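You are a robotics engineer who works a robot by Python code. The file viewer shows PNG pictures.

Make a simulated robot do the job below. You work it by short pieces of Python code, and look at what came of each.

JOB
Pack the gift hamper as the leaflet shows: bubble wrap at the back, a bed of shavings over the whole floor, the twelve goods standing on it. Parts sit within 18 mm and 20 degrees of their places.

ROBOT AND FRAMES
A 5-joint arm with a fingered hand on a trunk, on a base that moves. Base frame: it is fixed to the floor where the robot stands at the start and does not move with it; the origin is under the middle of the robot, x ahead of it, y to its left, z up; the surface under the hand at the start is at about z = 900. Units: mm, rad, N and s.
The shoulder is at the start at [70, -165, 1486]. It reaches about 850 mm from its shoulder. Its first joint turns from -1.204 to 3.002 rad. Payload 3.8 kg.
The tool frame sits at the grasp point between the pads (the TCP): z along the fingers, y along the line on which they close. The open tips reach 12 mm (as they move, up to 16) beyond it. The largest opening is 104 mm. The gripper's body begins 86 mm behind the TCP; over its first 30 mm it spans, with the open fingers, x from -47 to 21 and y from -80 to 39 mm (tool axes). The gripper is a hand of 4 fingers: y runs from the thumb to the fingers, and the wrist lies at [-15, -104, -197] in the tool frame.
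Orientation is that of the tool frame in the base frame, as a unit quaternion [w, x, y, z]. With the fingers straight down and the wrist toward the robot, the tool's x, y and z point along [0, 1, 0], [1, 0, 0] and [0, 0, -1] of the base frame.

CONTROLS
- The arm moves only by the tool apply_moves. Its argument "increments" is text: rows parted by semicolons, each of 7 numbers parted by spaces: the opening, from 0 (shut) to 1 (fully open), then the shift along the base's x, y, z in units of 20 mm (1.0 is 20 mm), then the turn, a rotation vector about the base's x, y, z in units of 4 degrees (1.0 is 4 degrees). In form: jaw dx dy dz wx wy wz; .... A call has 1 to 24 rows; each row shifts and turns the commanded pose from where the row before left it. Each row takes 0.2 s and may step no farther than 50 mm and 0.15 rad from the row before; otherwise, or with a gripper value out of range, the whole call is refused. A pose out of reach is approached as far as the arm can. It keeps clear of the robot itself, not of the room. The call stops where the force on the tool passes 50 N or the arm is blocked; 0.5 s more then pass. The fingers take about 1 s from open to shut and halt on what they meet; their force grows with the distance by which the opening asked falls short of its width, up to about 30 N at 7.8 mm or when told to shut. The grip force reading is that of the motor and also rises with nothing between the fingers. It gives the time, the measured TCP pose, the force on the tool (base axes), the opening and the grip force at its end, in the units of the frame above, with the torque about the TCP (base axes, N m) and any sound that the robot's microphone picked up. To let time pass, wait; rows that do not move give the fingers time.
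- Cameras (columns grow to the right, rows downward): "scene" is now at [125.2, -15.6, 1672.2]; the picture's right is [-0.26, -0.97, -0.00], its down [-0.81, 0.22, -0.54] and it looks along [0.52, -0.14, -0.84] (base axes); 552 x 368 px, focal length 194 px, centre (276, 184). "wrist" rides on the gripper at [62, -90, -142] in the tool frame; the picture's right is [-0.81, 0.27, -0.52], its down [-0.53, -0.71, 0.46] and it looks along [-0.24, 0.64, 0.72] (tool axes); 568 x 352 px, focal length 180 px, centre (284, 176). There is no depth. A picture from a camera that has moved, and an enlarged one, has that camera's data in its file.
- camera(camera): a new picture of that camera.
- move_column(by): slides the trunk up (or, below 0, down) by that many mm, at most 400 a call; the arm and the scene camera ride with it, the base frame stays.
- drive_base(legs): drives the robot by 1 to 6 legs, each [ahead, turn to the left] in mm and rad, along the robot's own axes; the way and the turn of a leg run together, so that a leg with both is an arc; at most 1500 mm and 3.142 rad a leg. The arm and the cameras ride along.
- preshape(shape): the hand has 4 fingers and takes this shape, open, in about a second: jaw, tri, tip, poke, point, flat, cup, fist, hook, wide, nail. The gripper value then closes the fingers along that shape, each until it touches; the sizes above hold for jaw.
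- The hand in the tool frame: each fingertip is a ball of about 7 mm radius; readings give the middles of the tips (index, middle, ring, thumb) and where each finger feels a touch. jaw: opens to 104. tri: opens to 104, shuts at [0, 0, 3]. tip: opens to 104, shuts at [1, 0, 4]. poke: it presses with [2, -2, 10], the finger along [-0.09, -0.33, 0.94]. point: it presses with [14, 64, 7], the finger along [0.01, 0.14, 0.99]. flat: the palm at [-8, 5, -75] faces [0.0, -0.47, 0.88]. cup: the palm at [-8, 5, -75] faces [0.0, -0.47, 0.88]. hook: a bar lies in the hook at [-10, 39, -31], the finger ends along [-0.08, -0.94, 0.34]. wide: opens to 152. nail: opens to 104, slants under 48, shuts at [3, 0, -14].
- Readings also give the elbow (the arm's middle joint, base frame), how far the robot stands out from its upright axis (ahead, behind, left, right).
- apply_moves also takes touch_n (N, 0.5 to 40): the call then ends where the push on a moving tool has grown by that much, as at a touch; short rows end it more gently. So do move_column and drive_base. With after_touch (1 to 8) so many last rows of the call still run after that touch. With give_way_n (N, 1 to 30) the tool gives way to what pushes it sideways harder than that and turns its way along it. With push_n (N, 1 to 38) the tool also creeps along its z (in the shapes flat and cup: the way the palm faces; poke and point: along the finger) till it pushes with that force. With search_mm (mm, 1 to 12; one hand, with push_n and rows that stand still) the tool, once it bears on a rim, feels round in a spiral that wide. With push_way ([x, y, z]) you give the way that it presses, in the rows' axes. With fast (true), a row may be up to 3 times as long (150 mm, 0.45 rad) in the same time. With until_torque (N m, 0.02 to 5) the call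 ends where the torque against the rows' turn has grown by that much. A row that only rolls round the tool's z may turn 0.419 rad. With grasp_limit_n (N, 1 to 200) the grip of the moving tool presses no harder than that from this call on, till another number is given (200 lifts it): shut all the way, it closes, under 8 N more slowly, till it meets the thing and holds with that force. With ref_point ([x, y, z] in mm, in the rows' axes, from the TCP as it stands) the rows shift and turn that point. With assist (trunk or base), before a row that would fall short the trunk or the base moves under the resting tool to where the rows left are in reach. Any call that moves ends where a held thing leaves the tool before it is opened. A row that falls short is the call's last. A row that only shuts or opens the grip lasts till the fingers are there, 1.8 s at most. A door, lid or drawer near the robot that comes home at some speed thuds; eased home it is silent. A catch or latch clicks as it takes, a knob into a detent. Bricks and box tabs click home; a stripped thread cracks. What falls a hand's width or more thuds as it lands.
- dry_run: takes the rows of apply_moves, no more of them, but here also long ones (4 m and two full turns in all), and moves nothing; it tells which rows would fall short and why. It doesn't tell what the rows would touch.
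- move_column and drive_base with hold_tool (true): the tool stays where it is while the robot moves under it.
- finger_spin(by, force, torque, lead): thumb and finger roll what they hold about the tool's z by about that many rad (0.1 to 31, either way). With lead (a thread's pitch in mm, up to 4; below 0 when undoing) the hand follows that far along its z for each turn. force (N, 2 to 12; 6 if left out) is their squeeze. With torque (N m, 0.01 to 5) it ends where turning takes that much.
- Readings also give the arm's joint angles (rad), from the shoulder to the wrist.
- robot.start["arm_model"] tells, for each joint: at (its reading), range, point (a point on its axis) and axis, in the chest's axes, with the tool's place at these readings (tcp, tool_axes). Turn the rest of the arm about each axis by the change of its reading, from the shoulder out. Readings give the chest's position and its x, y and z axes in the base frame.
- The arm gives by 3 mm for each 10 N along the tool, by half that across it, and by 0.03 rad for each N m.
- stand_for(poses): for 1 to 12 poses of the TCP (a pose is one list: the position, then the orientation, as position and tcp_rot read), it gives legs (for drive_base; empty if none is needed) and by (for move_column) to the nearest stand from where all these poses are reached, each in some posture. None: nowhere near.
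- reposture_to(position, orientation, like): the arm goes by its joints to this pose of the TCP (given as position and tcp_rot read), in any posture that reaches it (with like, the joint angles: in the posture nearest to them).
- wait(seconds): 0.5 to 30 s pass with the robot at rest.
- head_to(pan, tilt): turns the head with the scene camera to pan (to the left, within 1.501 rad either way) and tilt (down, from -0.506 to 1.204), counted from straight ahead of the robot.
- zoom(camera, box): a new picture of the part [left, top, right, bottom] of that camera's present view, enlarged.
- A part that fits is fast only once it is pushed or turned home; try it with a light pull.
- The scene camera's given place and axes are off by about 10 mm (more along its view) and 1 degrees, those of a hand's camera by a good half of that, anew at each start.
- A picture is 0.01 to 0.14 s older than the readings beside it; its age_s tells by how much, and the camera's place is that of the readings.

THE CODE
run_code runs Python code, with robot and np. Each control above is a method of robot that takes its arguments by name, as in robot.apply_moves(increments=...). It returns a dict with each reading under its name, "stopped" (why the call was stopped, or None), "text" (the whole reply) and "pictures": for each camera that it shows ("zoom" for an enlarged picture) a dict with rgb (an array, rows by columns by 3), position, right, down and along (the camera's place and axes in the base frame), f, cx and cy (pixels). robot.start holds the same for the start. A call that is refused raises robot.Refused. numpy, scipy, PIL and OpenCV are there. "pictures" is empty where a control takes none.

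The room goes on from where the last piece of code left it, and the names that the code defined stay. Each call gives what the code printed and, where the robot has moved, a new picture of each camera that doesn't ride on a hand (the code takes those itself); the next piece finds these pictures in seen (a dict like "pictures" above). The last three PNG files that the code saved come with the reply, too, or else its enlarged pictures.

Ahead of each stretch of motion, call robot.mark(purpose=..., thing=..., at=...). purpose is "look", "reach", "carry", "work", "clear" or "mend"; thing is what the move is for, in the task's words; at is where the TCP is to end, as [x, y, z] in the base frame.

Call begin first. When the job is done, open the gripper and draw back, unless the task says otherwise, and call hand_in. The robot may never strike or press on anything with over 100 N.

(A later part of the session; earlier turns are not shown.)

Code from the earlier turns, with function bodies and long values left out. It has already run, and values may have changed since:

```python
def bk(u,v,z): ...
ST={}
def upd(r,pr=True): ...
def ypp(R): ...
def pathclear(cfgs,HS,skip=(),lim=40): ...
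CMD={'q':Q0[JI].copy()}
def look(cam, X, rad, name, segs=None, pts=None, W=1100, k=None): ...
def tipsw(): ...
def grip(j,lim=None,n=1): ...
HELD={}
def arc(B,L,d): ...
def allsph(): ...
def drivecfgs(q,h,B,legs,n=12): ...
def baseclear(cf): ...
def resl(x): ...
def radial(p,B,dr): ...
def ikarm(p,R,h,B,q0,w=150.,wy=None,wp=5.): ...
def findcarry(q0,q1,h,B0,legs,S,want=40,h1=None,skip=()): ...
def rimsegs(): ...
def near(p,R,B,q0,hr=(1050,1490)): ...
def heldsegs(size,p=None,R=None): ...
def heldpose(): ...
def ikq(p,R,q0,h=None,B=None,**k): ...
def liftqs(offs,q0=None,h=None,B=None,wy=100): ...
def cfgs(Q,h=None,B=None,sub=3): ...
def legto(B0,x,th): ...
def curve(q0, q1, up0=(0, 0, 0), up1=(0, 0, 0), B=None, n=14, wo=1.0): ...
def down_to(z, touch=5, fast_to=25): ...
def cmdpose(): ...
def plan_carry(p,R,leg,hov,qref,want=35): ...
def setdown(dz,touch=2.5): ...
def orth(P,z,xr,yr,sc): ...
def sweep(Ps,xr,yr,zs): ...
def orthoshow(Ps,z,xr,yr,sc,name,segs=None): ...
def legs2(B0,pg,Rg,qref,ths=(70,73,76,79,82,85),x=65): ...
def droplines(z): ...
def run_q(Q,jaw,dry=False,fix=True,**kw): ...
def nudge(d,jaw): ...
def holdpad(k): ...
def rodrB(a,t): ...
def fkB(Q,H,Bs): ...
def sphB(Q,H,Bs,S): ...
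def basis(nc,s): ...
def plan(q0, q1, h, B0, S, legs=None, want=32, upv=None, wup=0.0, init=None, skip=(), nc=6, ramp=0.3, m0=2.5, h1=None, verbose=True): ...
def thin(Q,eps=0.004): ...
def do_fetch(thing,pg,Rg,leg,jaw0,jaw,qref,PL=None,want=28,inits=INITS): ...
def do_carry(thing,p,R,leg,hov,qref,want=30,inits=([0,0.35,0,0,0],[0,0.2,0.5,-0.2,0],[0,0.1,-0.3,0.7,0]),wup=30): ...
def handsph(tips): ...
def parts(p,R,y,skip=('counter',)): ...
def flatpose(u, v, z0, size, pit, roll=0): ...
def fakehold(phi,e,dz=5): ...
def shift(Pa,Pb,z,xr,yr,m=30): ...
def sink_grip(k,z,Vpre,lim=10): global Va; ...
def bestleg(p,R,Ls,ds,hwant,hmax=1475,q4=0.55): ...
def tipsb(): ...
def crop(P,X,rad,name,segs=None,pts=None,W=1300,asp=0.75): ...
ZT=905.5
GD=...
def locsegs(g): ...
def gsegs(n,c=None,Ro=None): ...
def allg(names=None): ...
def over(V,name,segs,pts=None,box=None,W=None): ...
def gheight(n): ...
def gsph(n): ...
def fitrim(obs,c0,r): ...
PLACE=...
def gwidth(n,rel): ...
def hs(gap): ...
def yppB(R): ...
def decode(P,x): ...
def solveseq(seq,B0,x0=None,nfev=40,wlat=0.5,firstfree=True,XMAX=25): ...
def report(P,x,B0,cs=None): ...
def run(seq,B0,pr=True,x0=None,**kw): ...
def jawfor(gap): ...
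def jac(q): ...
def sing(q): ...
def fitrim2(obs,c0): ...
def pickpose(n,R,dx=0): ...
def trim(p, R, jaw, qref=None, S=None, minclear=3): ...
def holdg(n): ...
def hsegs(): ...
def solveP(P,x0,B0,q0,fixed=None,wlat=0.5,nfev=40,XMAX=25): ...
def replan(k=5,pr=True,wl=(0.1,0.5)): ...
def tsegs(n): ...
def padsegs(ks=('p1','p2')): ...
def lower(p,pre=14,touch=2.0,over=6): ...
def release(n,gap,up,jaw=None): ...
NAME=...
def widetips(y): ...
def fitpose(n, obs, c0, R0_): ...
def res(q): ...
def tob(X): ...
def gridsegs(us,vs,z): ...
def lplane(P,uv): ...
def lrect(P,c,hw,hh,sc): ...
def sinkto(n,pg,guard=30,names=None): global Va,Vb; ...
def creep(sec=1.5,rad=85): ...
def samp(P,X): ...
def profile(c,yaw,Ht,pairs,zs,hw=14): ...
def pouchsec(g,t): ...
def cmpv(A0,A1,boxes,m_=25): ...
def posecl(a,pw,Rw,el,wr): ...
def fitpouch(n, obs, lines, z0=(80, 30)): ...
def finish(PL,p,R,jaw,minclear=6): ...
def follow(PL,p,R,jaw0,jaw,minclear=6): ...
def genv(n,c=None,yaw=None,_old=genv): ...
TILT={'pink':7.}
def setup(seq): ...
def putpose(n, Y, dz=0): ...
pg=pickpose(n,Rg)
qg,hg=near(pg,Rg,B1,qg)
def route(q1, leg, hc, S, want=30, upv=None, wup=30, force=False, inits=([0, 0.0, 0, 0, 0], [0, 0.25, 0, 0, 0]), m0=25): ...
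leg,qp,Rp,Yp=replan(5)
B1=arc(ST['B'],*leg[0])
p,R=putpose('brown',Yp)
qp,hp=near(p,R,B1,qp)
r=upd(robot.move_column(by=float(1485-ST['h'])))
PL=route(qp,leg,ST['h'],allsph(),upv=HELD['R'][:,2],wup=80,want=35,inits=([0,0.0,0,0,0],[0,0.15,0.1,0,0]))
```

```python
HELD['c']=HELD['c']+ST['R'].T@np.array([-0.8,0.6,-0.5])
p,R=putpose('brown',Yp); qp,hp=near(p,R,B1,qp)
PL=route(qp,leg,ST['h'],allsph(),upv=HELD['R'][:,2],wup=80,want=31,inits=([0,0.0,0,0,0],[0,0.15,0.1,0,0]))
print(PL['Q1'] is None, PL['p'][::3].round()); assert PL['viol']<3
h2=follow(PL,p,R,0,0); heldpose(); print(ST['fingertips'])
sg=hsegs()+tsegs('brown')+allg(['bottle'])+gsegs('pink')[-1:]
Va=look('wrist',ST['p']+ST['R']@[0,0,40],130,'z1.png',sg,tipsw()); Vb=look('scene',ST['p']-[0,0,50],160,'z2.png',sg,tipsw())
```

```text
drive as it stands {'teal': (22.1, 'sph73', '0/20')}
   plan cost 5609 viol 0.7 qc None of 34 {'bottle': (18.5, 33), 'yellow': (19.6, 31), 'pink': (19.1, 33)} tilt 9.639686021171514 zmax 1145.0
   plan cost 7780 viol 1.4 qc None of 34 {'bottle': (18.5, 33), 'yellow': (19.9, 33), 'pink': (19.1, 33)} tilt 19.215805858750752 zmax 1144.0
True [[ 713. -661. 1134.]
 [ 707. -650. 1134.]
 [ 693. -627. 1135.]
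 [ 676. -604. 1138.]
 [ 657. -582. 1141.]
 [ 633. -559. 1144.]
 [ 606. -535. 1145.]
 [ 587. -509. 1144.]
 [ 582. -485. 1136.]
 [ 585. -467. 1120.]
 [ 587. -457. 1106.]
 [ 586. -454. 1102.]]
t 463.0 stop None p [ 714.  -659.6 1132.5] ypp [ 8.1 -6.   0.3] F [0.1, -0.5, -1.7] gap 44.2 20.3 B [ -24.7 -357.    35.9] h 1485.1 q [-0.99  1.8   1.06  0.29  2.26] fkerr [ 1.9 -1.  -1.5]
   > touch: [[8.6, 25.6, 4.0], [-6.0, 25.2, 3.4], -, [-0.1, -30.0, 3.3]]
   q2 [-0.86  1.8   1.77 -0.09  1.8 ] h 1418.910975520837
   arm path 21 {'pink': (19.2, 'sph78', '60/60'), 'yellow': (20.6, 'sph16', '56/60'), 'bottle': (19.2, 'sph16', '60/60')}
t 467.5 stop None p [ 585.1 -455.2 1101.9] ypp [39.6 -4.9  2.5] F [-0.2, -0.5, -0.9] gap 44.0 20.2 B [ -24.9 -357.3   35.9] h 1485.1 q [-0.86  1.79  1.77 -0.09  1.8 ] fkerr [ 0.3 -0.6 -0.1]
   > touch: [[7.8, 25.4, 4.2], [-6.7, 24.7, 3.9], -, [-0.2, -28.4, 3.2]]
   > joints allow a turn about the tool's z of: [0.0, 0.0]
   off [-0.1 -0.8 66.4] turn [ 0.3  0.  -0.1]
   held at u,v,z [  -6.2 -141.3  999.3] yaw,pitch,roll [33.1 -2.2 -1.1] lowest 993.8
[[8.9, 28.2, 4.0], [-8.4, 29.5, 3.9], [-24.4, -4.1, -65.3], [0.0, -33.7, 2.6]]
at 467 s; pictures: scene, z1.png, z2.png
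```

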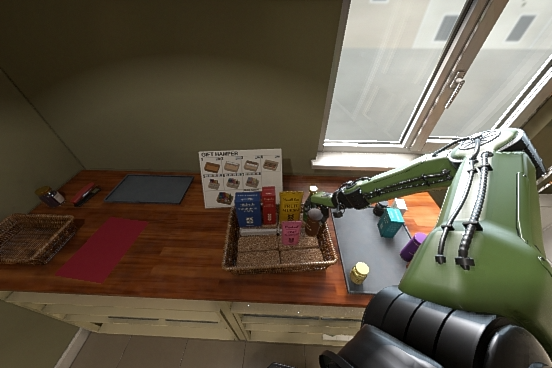

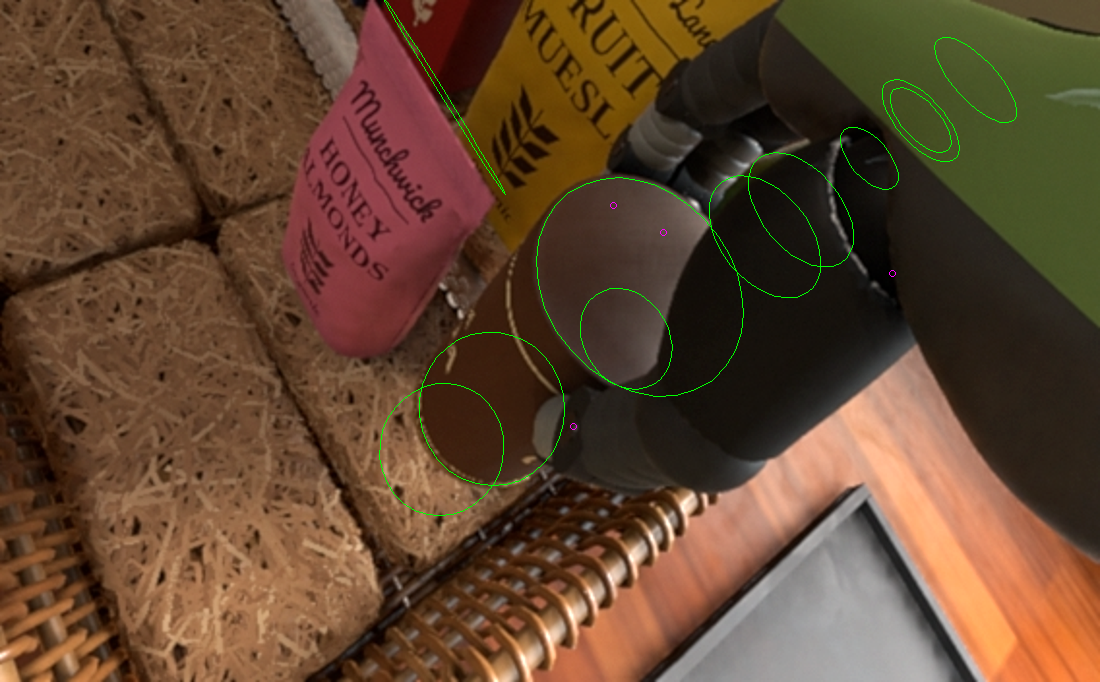

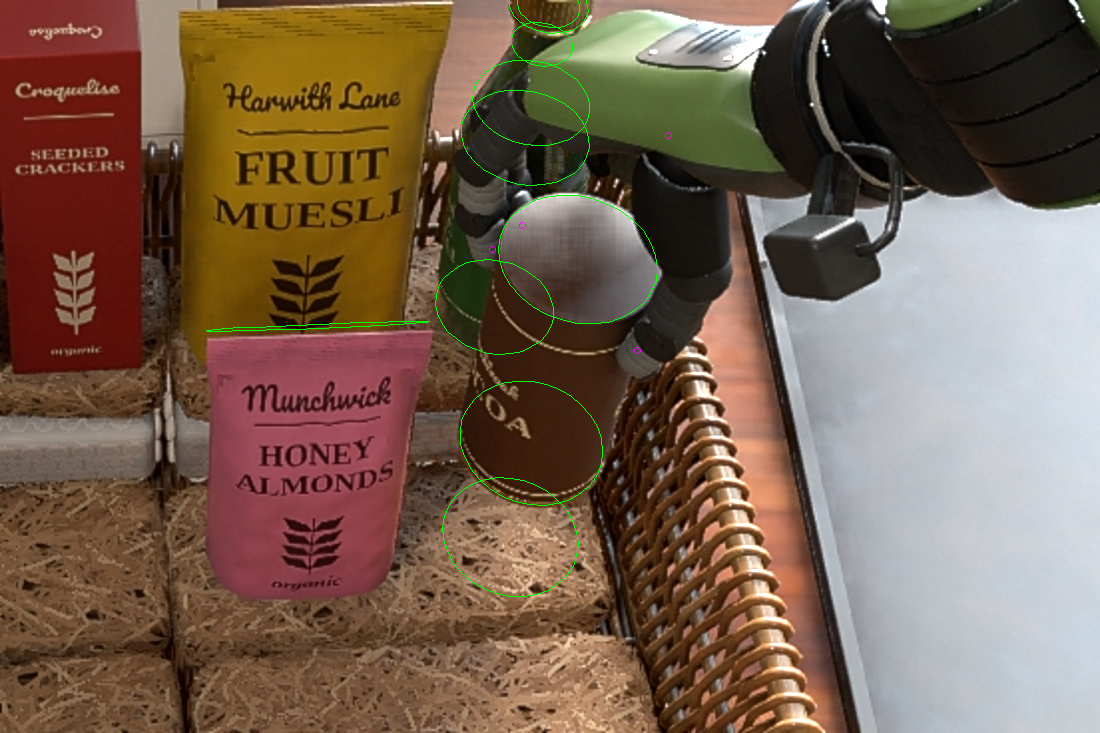

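```python
r=lower(p,pre=22,touch=2.0,over=5); print(r['fingertips'])
sg=hsegs()+tsegs('brown')
Va=look('wrist',ST['p']+ST['R']@[0,0,10],120,'z1.png',sg,tipsw()); Vb=look('scene',ST['p']-[0,0,0],150,'z2.png',sg,tipsw())
```

```text
t 468.5 stop None p [ 585.9 -455.4 1056.8] ypp [39.8 -4.9  2.6] F [0.2, -0.8, -1.4] gap 43.4 19.8 B [ -23.5 -357.9   35.9] h 1440.3 q [-0.86  1.79  1.77 -0.09  1.8 ] fkerr [-0.7 -0.9 -1.2]
   > touch: [[7.1, 25.7, 4.1], [-7.1, 24.8, 3.9], -, [0.3, -28.8, 3.3]]
t 470.7 stop the force on the tool changed by as much as was asked; the commanded pose is now the measured one p [ 585.4 -456.  1034.3] ypp [39.7 -4.8  2.4] F [0.0, -0.2, -1.0] gap 43.4 20.3 B [ -24.6 -358.6   35.9] h 1417.8 q [-0.86  1.79  1.76 -0.08  1.79] fkerr [-0.4  0.5 -0.5]
   > touch: [[6.4, 24.5, 4.6], [-7.3, 24.8, 4.0], -, [-0.2, -29.1, 2.4]]
   > stopped: the force on the tool changed by as much as was asked; the commanded pose is now the measured one
   held at u,v,z [  -6.1 -142.3  931.7] yaw,pitch,roll [33.2 -2.1 -1.2] lowest 926.2
[[8.1, 28.7, 4.5], [-8.1, 29.6, 3.6], [-24.4, -4.1, -65.3], [0.1, -33.8, 2.8]]
at 471 s; pictures: scene, z1.png, z2.png
```

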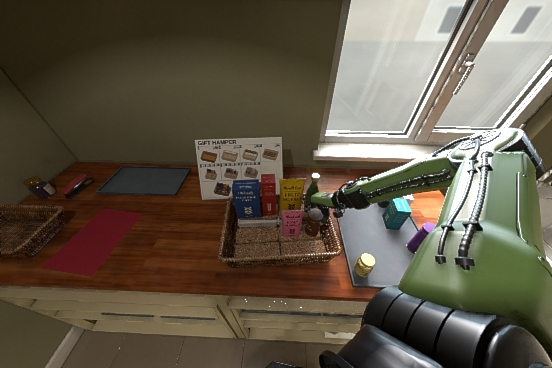

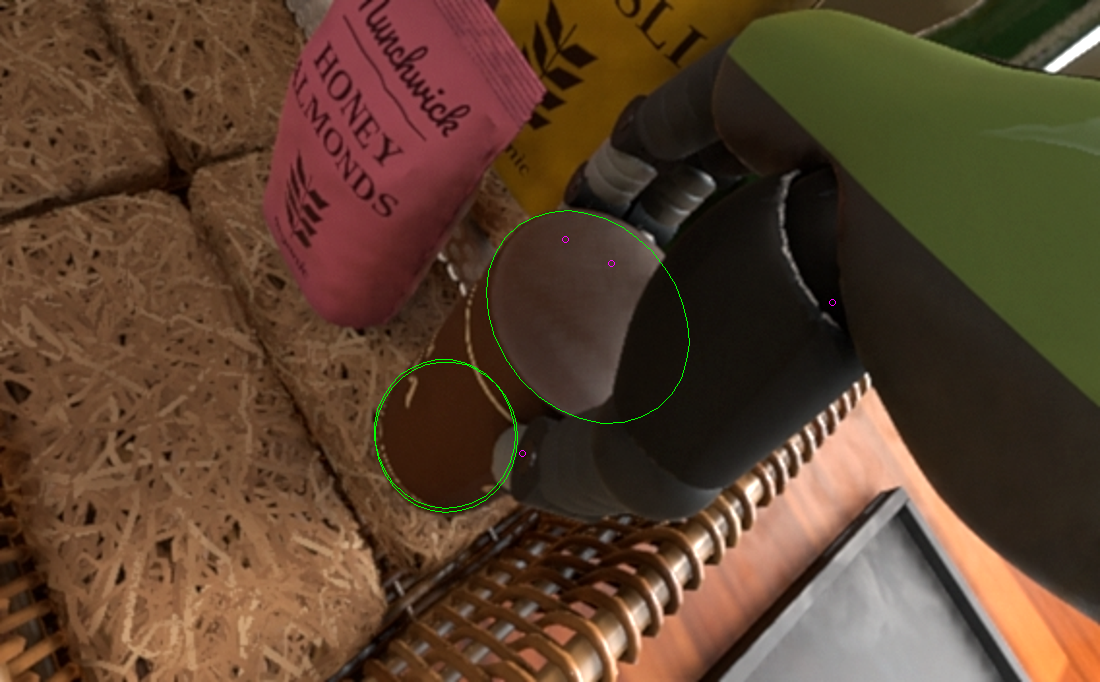

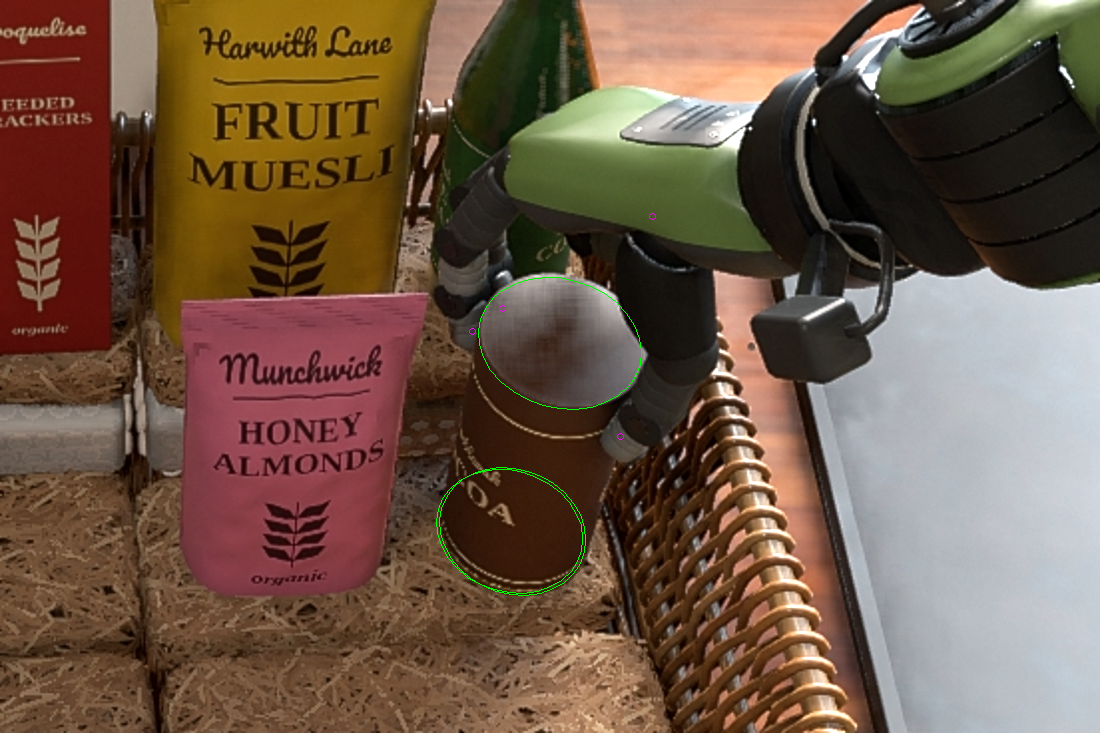

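```python
r=release('brown',60,70); assert not r['stopped']
r=upd(robot.move_column(by=float(1485-ST['h']))); assert not r['stopped']
sg=gsegs('brown')+gsegs('bottle')+gsegs('pink')[-1:]+gsegs('yellow')[-1:]
Va=look('wrist',bk(0,-130,1010),150,'z1.png',sg,tipsw()); Vb=look('scene',bk(20,-100,1040),170,'z2.png',sg,tipsw())
leg,qg,Rg,Yg=replan(6); print(leg)
```

```text
t 472.0 stop None p [ 584.6 -455.2 1034.4] ypp [39.7 -4.9  2.5] F [0.4, -0.9, 0.1] gap 59.6 0.0 B [ -25.5 -357.3   35.9] h 1418.7 q [-0.86  1.79  1.77 -0.09  1.79] fkerr [ 0.5 -0.4 -1. ]
   > mean force: [0.23, 0.0, -0.4]
   > joints allow a turn about the tool's z of: [0.0, 0.0]
   tips [[8.8, 37.4, 4.8], [-7.9, 36.6, 3.4], [-24.7, -7.0, -56.3], [-0.2, -38.3, 3.4]]
t 473.4 stop None p [ 585.1 -455.4 1099.1] ypp [39.7 -4.9  2.5] F [-0.1, 0.3, 0.5] gap 59.3 0.1 B [ -25.4 -358.8   35.9] h 1483.7 q [-0.86  1.79  1.77 -0.09  1.79] fkerr [ 0.9  0.8 -1.3]
teal   pick ypp   -8    3    4 B    42  -327   14 h 1363 L   75 lat    0 q [-1.03  1.94  1.24  0.02  2.23] black 0 31 own 6 2.2
teal   put  ypp   95    3    4 B   -51  -399   61 h 1343 L -118 lat   -0 q [-0.78  1.99  1.59  0.35  1.52] red 60 20 own 6 2.6
purple pick ypp   24    2    1 B   -96  -436   18 h 1361 L  -59 lat   -0 q [-0.89  1.86  1.18  0.43  1.76] orange 43 18 own 12 0.9
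purple put  ypp   61    2    1 B   -64  -417   44 h 1296 L   37 lat   -0 q [-0.75  2.42  1.76  0.03  2.18] teal 1 7 own 12 2.2
black  pick ypp   20   14    1 B    42  -344   24 h 1229 L  128 lat   -0 q [-1.    1.95  0.71  0.61  1.87] white 44 31 own 23 1.8
black  put  ypp  126   14    1 B   -41  -413   55 h 1230 L -107 lat    0 q [-0.59  2.26  1.86  0.45  1.22] teal 33 24 own 23 2.4
[[75.15547200176016, -0.3762868687036037]]
at 473 s; pictures: scene, z1.png, z2.png
```

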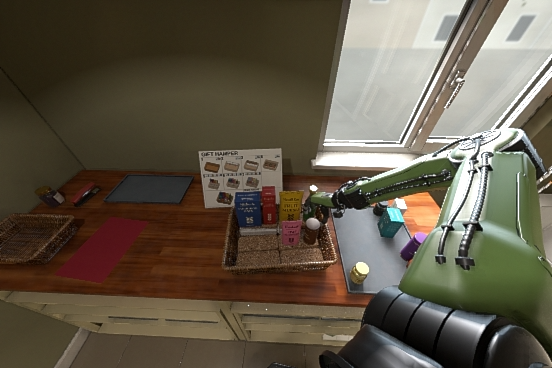

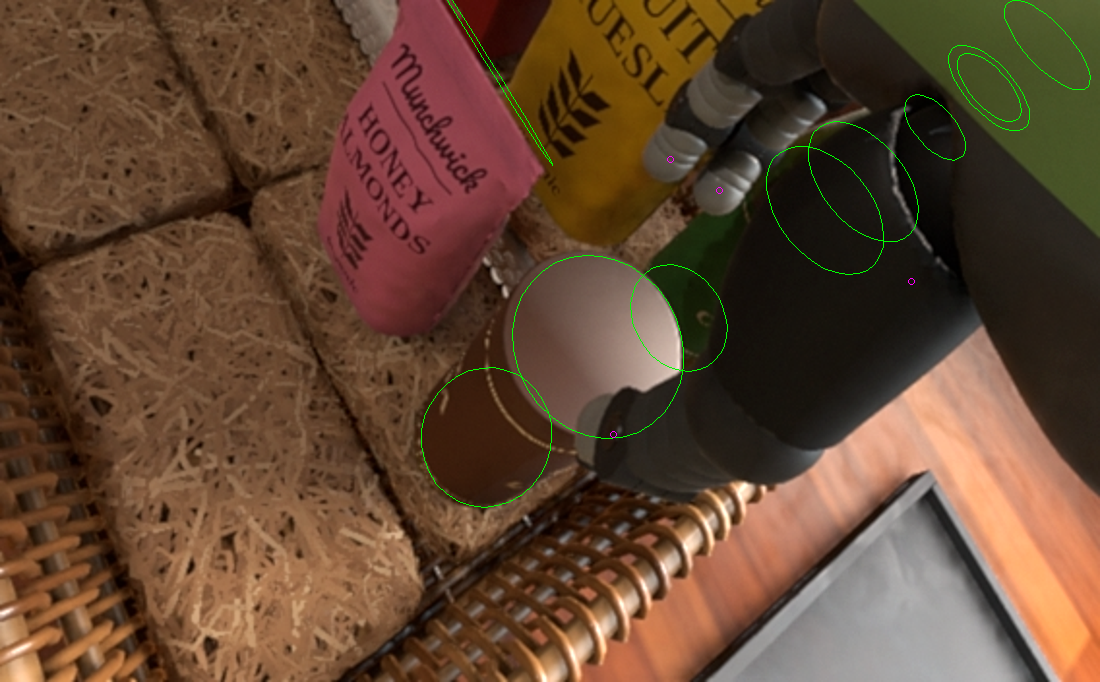

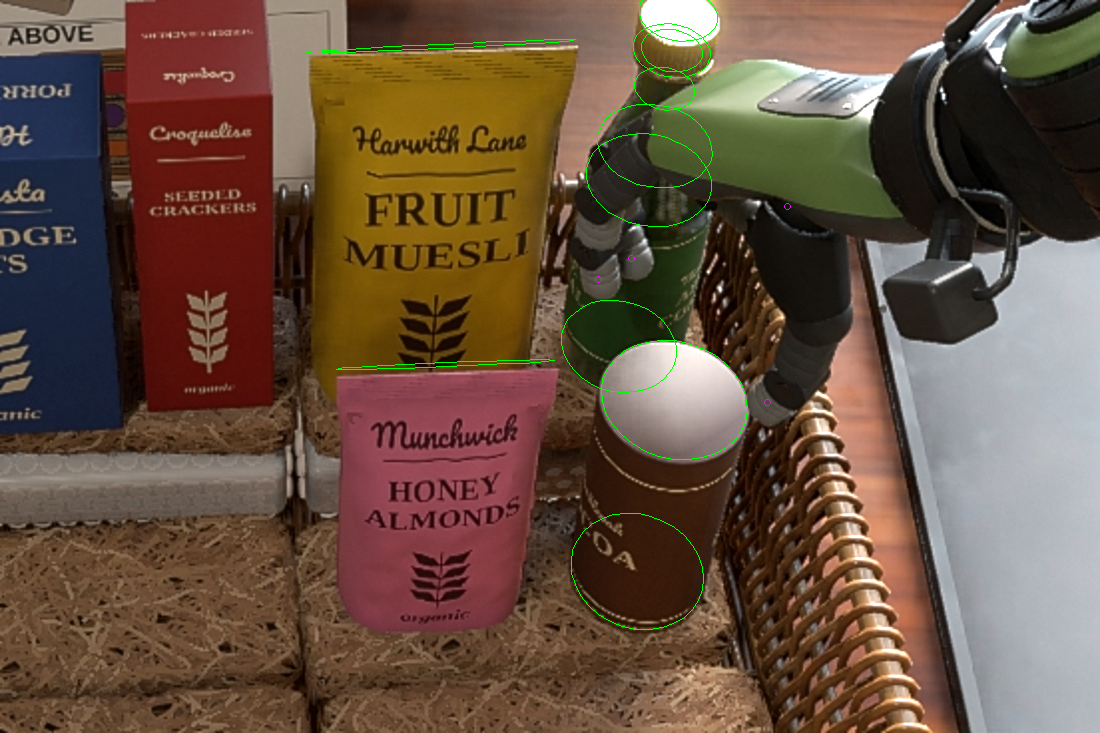

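```python
def prepreach(n,gap,gap0,want=33,inits=([0,0.0,0,0,0],[0,0.1,0.2,-0.1,0]),rp=True,hc=None):
    global leg,qg,Rg,Yg,pg,PL,hg
    if rp: leg,qg,Rg,Yg=replan(6,pr=False)
    pg=pickpose(n,Rg); B1=arc(ST['B'],*leg[0]); qg,hg=near(pg,Rg,B1,qg); print(n,'leg',np.round(leg,2),'B1',np.round(B1,2),'pg',pg,ypp(Rg),qg,hg,np.round(sing(qg),2))
    hc=ST['h'] if hc is None else hc
    print('down',pathclear([(qg,h,B1) for h in np.linspace(hc,hg,12)],hs(gap)),'base',baseclear(drivecfgs(CMD['q'],hc,ST['B'],leg)))
    PL=route(qg,leg,hc,hs(gap0),want=want,inits=inits)
    print('no first arm move' if PL['Q1'] is None else 'arm first', PL['p'][::4].round())
n='teal'; prepreach(n,92,62)
```

```text
teal leg [[75.16 -0.38]] B1 [  42.27 -327.13    0.25] pg [ 656.79 -827.17 1011.69] [-8.   3.1  3.7] [-1.03  1.94  1.24  0.02  2.23] 1362.9609775794734 [0.32 0.77 0.32]
down {'teal': (5.4, 'sph4', '11/11'), 'black': (29.7, 'sph0', '11/11'), 'white': (39.6, 'sph10', '11/11')} base 34.0
   drive as it stands {'bottle': (9.8, 'sph15', '2/20'), 'yellow': (18.7, 'sph16', '0/20'), 'pink': (27.5, 'sph0', '0/20'), 'brown': (37.8, 'sph30', '0/20')}
   plan cost 2353 viol 0.3 qc [-0.88  1.8   1.94 -0.46  1.98] of 53 {'bottle': (16.8, 7), 'yellow': (18.5, 4), 'pink': (26.9, 8)} tilt None zmax 1133.0
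   plan cost 2553 viol 0.7 qc [-0.82  1.67  1.94 -0.51  1.79] of 53 {'bottle': (17.3, 0), 'yellow': (18.7, 0), 'pink': (27.5, 0)} tilt None zmax 1133.0
arm first [[ 585. -457. 1101.]
 [ 584. -454. 1101.]
 [ 583. -451. 1101.]
 [ 582. -449. 1101.]
 [ 581. -447. 1103.]
 [ 578. -450. 1102.]
 [ 579. -499. 1099.]
 [ 575. -590. 1099.]
 [ 579. -656. 1099.]
 [ 608. -705. 1104.]
 [ 624. -737. 1108.]
 [ 636. -767. 1114.]
 [ 648. -802. 1124.]
 [ 657. -827. 1133.]]
at 473 s; pictures: none, as the robot has not moved
```

```python
robot.mark(purpose='reach',thing=NAME[n],at=pg.round().tolist())
h2=follow(PL,pg,Rg,jawfor(60),jawfor(94))
Va=look('wrist',np.r_[GD[n]['c'],ZT+100],130,'z1.png',allg(['teal','black','white']),tipsw()); Vb=look('scene',np.r_[GD[n]['c'],ZT+110],170,'z2.png',allg(['teal','black','white']),tipsw())
```

```text
t 474.7 stop None p [ 576.2 -454.  1099.1] ypp [24.5 -2.5  3.9] F [0.4, 0.4, -0.2] gap 59.3 0.0 B [ -24.2 -358.9   35.9] h 1484.3 q [-0.88  1.8   1.94 -0.46  1.98] fkerr [0.8 0.5 1. ]
   > joints allow a turn about the tool's z of: [0.175, 0.0]
t 476.6 stop None p [ 568.6 -633.2 1098.3] ypp [ 3.4 -2.5  4. ] F [0.0, 0.0, 0.7] gap 59.3 0.0 B [  45.6 -325.9   14.5] h 1483.8 q [-0.88  1.8   1.94 -0.46  1.97] fkerr [-1.6 -0.2 -0.5]
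   q2 [-1.02  1.93  1.25  0.01  2.22] h 1366.1312279350127
   arm path 9 {}
t 478.7 stop None p [ 656.5 -826.3 1128.8] ypp [-8.   2.8  3.4] F [0.1, -0.6, -0.9] gap 94.7 0.0 B [  45.2 -325.4   14.4] h 1483.8 q [-1.02  1.93  1.25  0.02  2.22] fkerr [ 0.3  0.3 -0.8]
   > joints allow a turn about the tool's z of: [0.0, 0.0]
   off [ -0.3   0.9 117.1] turn [ 0.2  0.2 -0. ]
at 479 s; pictures: scene, z1.png, z2.png
```

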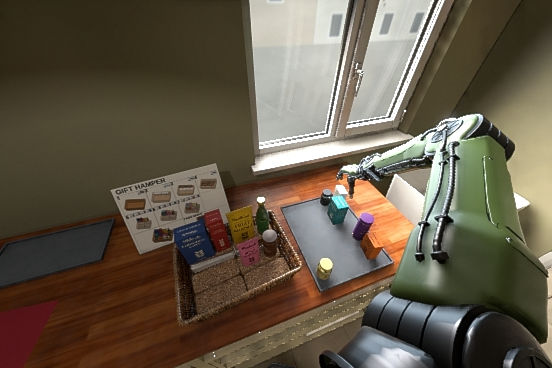

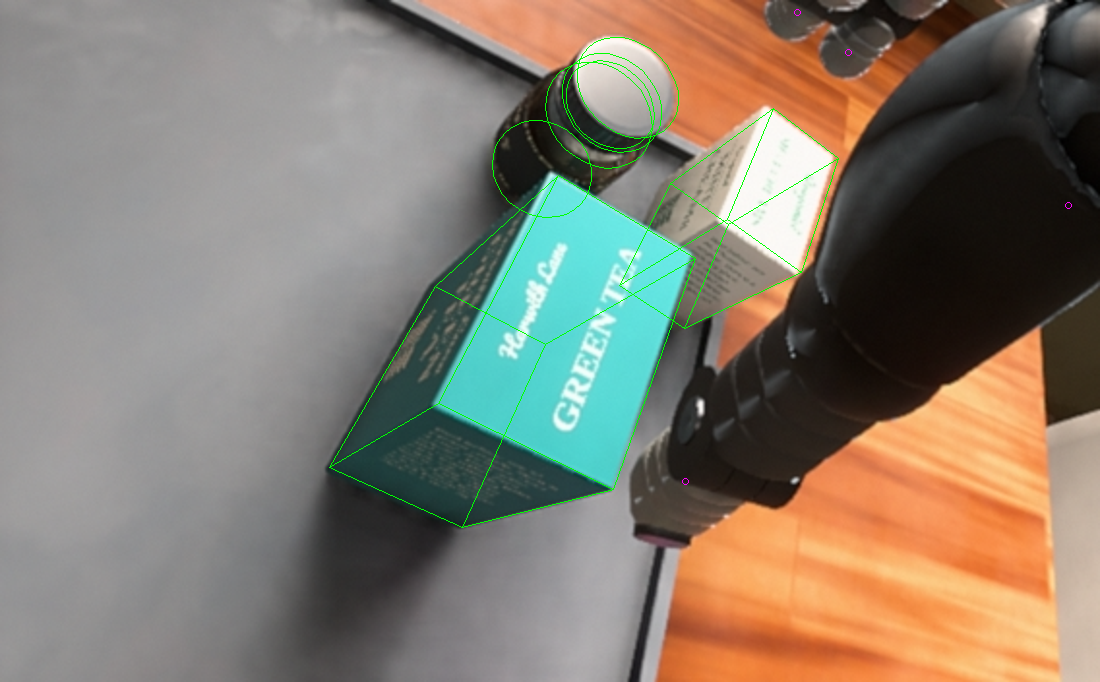

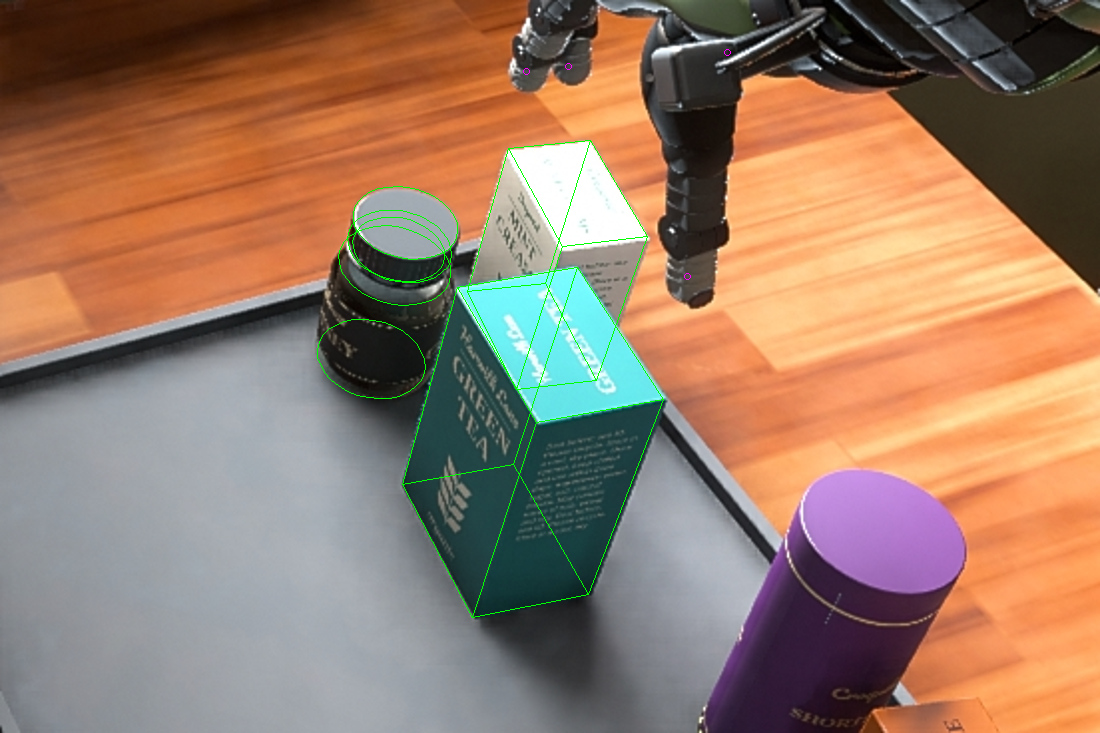

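```python
r=sinkto('teal',pg,guard=32)
```

```text
t 480.2 stop None p [ 656.  -825.7 1044.1] ypp [-7.9  3.   3.5] F [0.0, 0.2, -0.4] gap 94.7 0.1 B [  45.5 -323.8   14.4] h 1399.6 q [-1.03  1.93  1.25  0.01  2.22] fkerr [-0.5 -1.1 -0.9]
t 482.8 stop None p [ 655.2 -826.5 1010.6] ypp [-8.   2.8  3.4] F [0.8, -0.7, 0.8] gap 94.7 0.1 B [  45.6 -325.2   14.4] h 1365.9 q [-1.02  1.93  1.25  0.01  2.22] fkerr [-1.2 -0.8 -0.6]
   off [-1.6  0.7 -1.1]
at 483 s; pictures: scene, z1.png, z2.png
```

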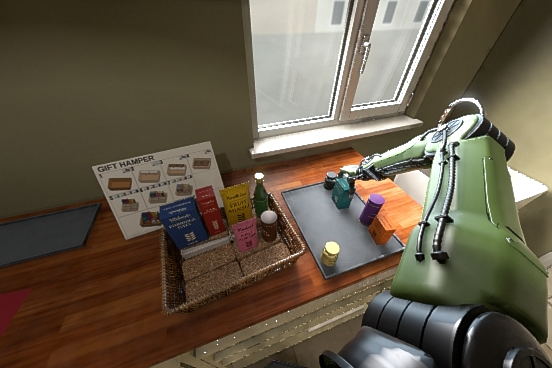

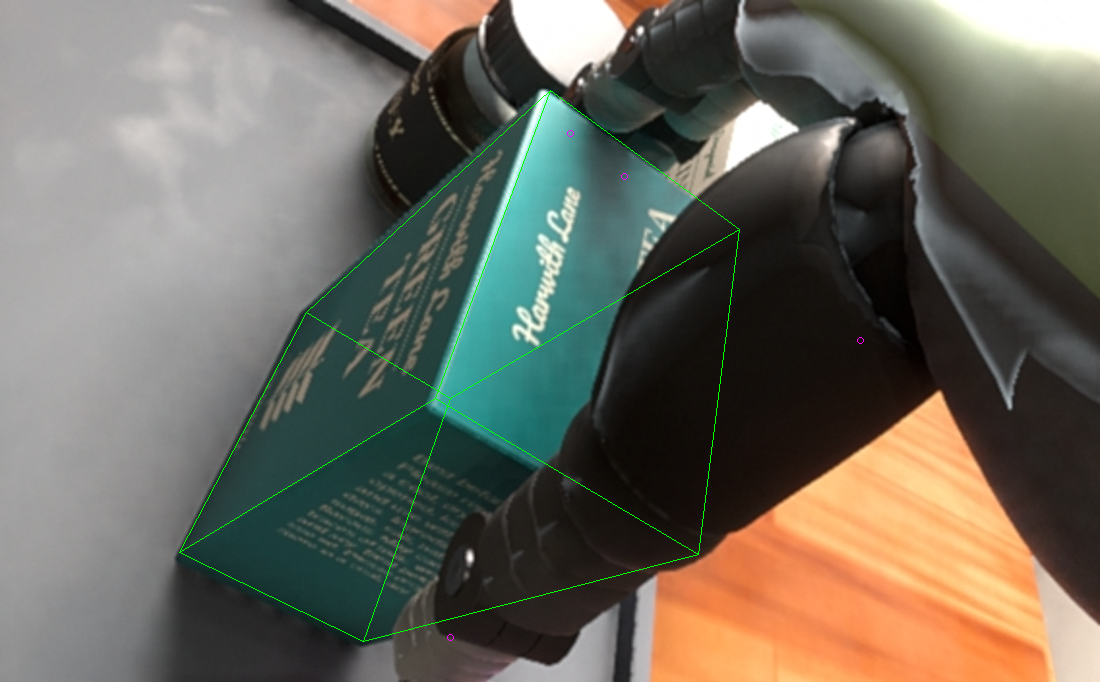

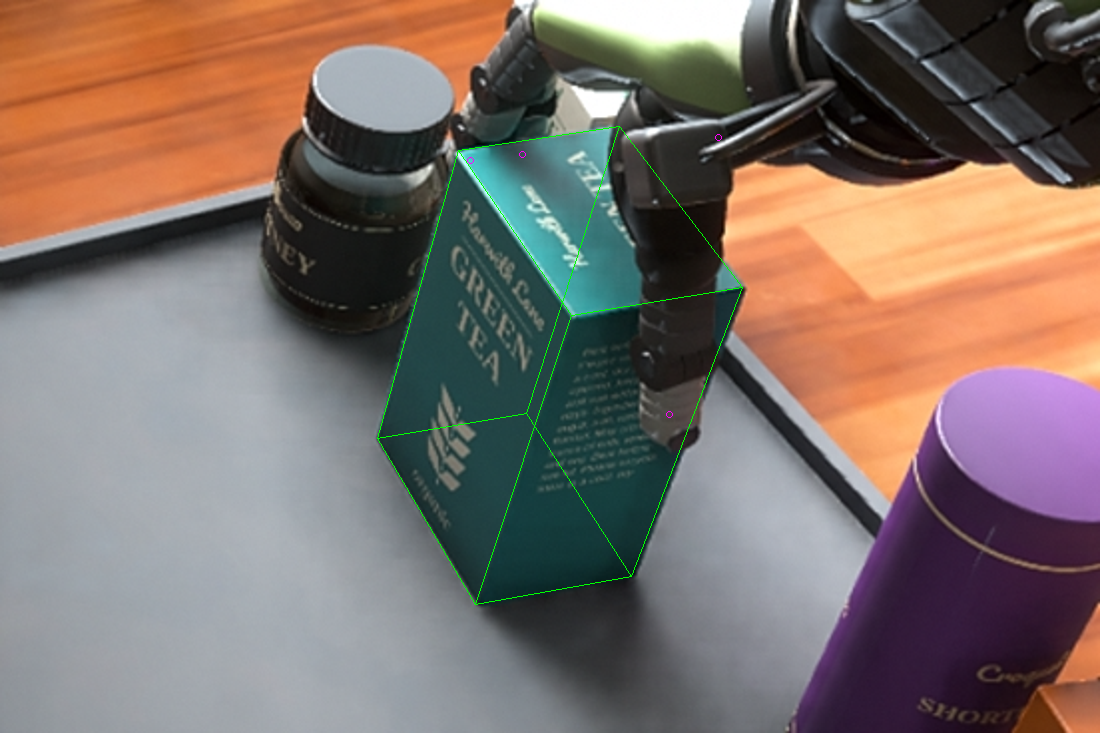

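```python
def prepput(n,gap,rp=True):
    global leg,qp,Rp,Yp,p,R,B1,hp
    if rp: leg,qp,Rp,Yp=replan(5); print(leg)
    p,R=putpose(n,Yp); B1=arc(ST['B'],*leg[0]); qp,hp=near(p,R,B1,qp); print(p,ypp(R),qp,hp,np.round(sing(qp),2))
    print('down held',pathclear([(qp,h,B1) for h in np.linspace(1485,hp,15)],allsph()))
    print('up open',pathclear([(qp,h,B1) for h in np.linspace(1485,hp,15)],hs(gap)))
    print('lift',pathclear([(CMD['q'],h,ST['B']) for h in np.linspace(ST['h'],1485,12)],allsph()))
def lookheld():
    global Va,Vb
    Va=look('wrist',ST['p'],85,'z1.png',hsegs(),tipsw()); Vb=look('scene',ST['p']-[0,0,35],110,'z2.png',hsegs(),tipsw())
r=grip(0,20,6); holdg('teal'); lookheld(); prepput('teal',84)
```

```text
t 485.0 stop None p [ 655.2 -826.5 1010.3] ypp [-8.   3.   3.5] F [-0.5, -0.3, 0.2] gap 66.0 20.4 B [  45.7 -325.2   14.4] h 1365.9 q [-1.03  1.93  1.25  0.01  2.22] fkerr [-1.1 -0.3 -0.8]
   > mean force: [-0.08, 0.09, -0.03]
   > touch: [[8.5, 37.3, 3.2], [-8.1, 37.3, 3.6], -, [-0.4, -37.0, 3.3]]
   > joints allow a turn about the tool's z of: [0.0, 0.0]
   tips [[9.1, 41.0, 3.6], [-7.4, 41.6, 4.0], [-24.4, -5.8, -64.1], [0.2, -41.7, 2.4]]
teal   put  ypp   95    3    3 B   -46  -394   59 h 1331 L -115 lat   -0 q [-0.76  2.03  1.62  0.35  1.54] red 60 20 own 6 2.5
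purple pick ypp   21    2    1 B   -89  -427   16 h 1361 L  -54 lat   -0 q [-0.9   1.88  1.2   0.39  1.79] orange 43 18 own 12 0.9
purple put  ypp   61    2    1 B   -61  -411   44 h 1296 L   32 lat   -0 q [-0.74  2.42  1.78  0.03  2.17] teal 1 7 own 12 2.2
black  pick ypp   21   15    1 B    42  -341   24 h 1229 L  124 lat   -0 q [-1.    1.95  0.71  0.6   1.85] white 44 31 own 23 1.8
black  put  ypp  136   15    1 B   -35  -405   55 h 1230 L -100 lat    0 q [-0.6   2.25  1.82  0.59  1.05] teal 33 18 own 23 2.3
[[-117.63604225402241, 0.7768659025106152]]
[ 566.68 -183.36 1036.8 ] [94.6  3.   3.5] [-0.76  2.03  1.62  0.35  1.53] 1332.2317448303015 [0.44 0.74 0.32]
down held {'blue': (17.3, 'sph56', '14/14'), 'basket': (22.1, 'sph87', '14/14'), 'p2': (33.1, 'sph72', '11/14'), 'b2': (23.7, 'sph72', '13/14'), 'red': (20.1, 'sph60', '14/14'), 'f2': (18.1, 'sph87', '14/14'), 'm2': (0.2, 'sph87', '14/14'), 'floor': (22.2, 'sph87', '14/14'), 'counter': (32.2, 'sph87', '14/14')}
up open {'blue': (17.3, 'sph56', '14/14'), 'red': (20.1, 'sph60', '14/14'), 'basket': (30.1, 'sph0', '14/14')}
lift {'counter': (6.8, 'sph67', '0/11')}
at 485 s; pictures: scene, z1.png, z2.png
```

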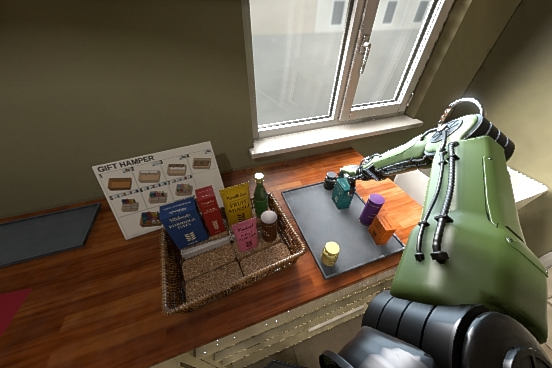

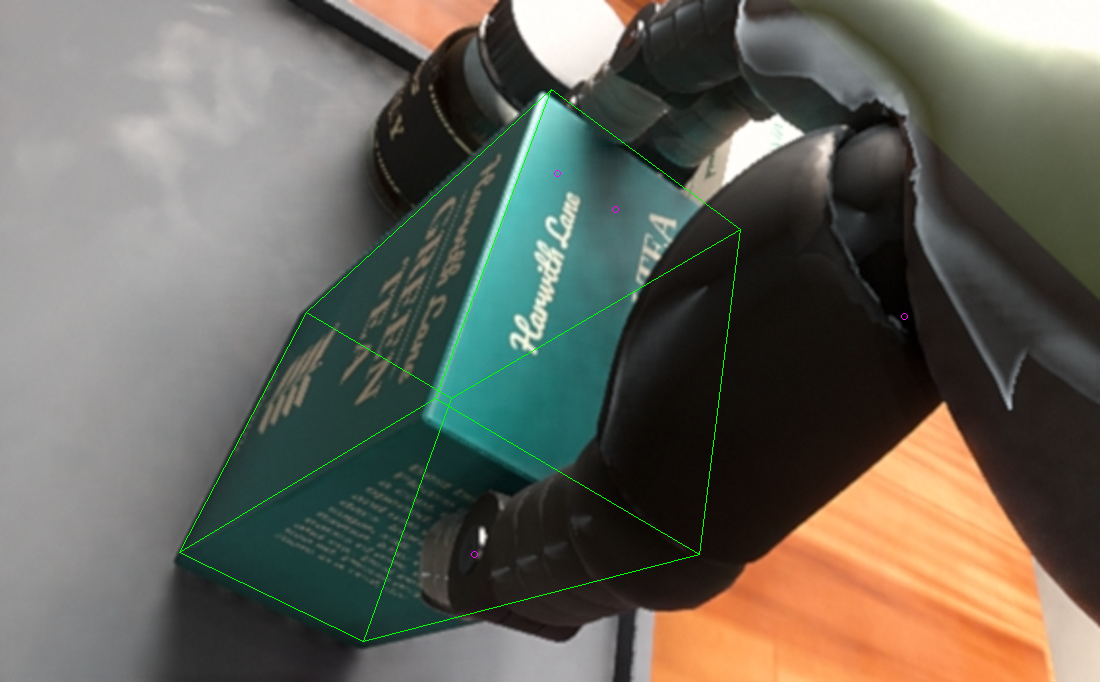

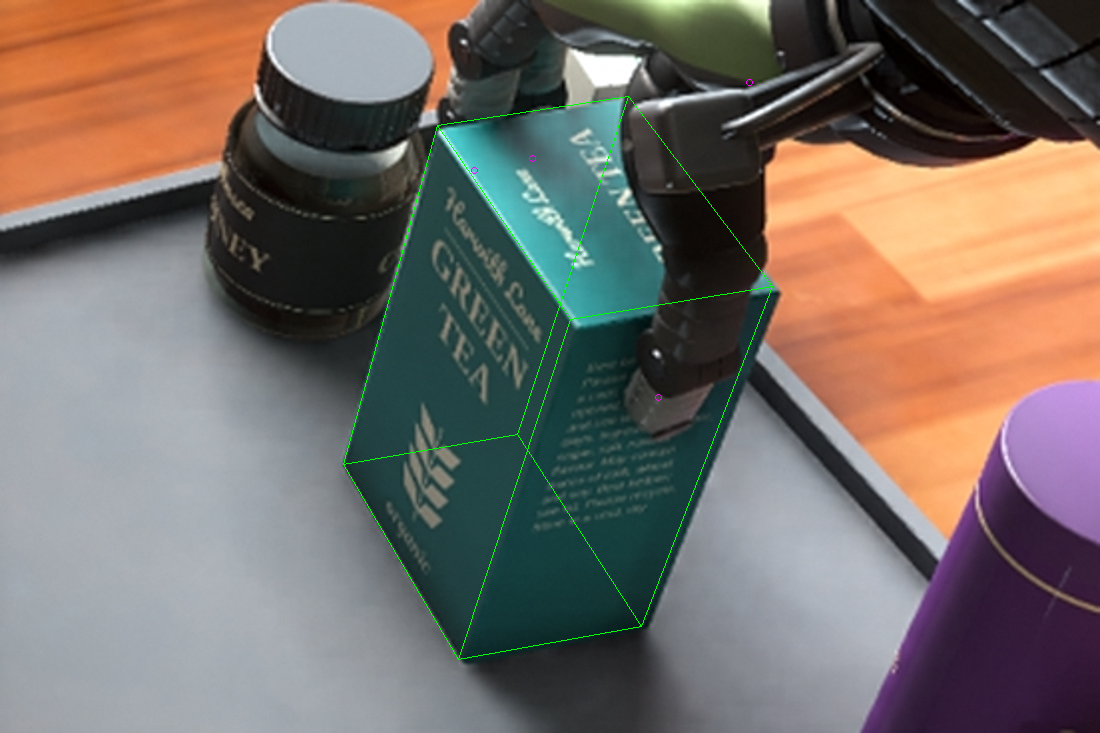

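```python
GD['teal']['s']=[53,74,124.5]; HELD['c']=HELD['c']+[0.4,-1.5,0]; HELD['S']=gsph('teal')
robot.mark(purpose='carry',thing=NAME['teal'],at=p.round().tolist())
r=upd(robot.move_column(by=float(1485-ST['h']))); assert not r['stopped']; print(r['fingertips'])
lookheld(); prepput('teal',84,rp=False)
PL=route(qp,leg,ST['h'],allsph(),upv=HELD['R'][:,2],wup=80,want=36,inits=([0,0.0,0,0,0],[0,0.25,0.2,0,0]))
print(PL['Q1'] is None, PL['p'][::4].round())
```

```text
t 487.0 stop None p [ 655.7 -826.5 1129.5] ypp [-8.   2.8  3.4] F [-0.6, 0.1, -1.1] gap 66.0 20.1 B [  45.4 -326.1   14.4] h 1484.6 q [-1.02  1.93  1.25  0.02  2.21] fkerr [-0.4  0.9 -1.1]
   > touch: [[8.6, 37.4, 3.7], [-8.1, 37.2, 2.8], -, [0.5, -36.8, 3.6]]
[[9.1, 41.0, 3.6], [-7.4, 41.6, 4.0], [-25.0, -4.7, -65.3], [0.2, -41.7, 2.4]]
[ 566.95 -181.84 1036.91] [94.6  3.   3.5] [-0.76  2.03  1.62  0.35  1.54] 1328.9855017806246 [0.44 0.73 0.32]
down held {'blue': (16.9, 'sph56', '14/14'), 'basket': (21.1, 'sph87', '14/14'), 'p2': (32.8, 'sph72', '11/14'), 'b2': (23.4, 'sph72', '13/14'), 'f2': (17.8, 'sph87', '14/14'), 'm2': (0.2, 'sph87', '14/14'), 'red': (19.9, 'sph60', '14/14'), 'floor': (22.2, 'sph87', '14/14'), 'counter': (32.2, 'sph87', '14/14')}
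up open {'blue': (16.9, 'sph56', '14/14'), 'red': (19.9, 'sph60', '14/14'), 'basket': (29.3, 'sph0', '14/14')}
lift {}
   drive as it stands {'white': (53.1, 'sph92', '0/20'), 'black': (44.8, 'sph92', '2/20'), 'basket': (18.4, 'sph67', '12/20'), 'bottle': (10.2, 'sph36', '16/20'), 'p1': (54.9, 'sph67', '19/20'), 'yellow': (7.8, 'sph68', '20/20'), 'red': (26.2, 'sph71', '20/20'), 'p2': (57.5, 'sph67', '20/20')}
   plan cost 4602 viol 0.6 qc [-0.75  2.09  1.56  0.79  1.25] of 61 {'blue': (30.1, 60)} tilt 3.913543902454471 zmax 1219.0
   plan cost 8678 viol 1.6 qc [-0.65  2.18  1.35  0.75  1.68] of 61 {'blue': (30.1, 60)} tilt 5.457523424816542 zmax 1309.0
False [[ 656. -828. 1130.]
 [ 656. -794. 1138.]
 [ 653. -750. 1151.]
 [ 646. -709. 1164.]
 [ 634. -666. 1179.]
 [ 602. -599. 1207.]
 [ 593. -525. 1219.]
 [ 593. -425. 1219.]
 [ 575. -328. 1219.]
 [ 537. -236. 1219.]
 [ 518. -191. 1217.]
 [ 534. -187. 1209.]
 [ 542. -186. 1203.]
 [ 550. -185. 1199.]
 [ 559. -183. 1195.]
 [ 567. -182. 1193.]]
at 487 s; pictures: scene, z1.png, z2.png
```

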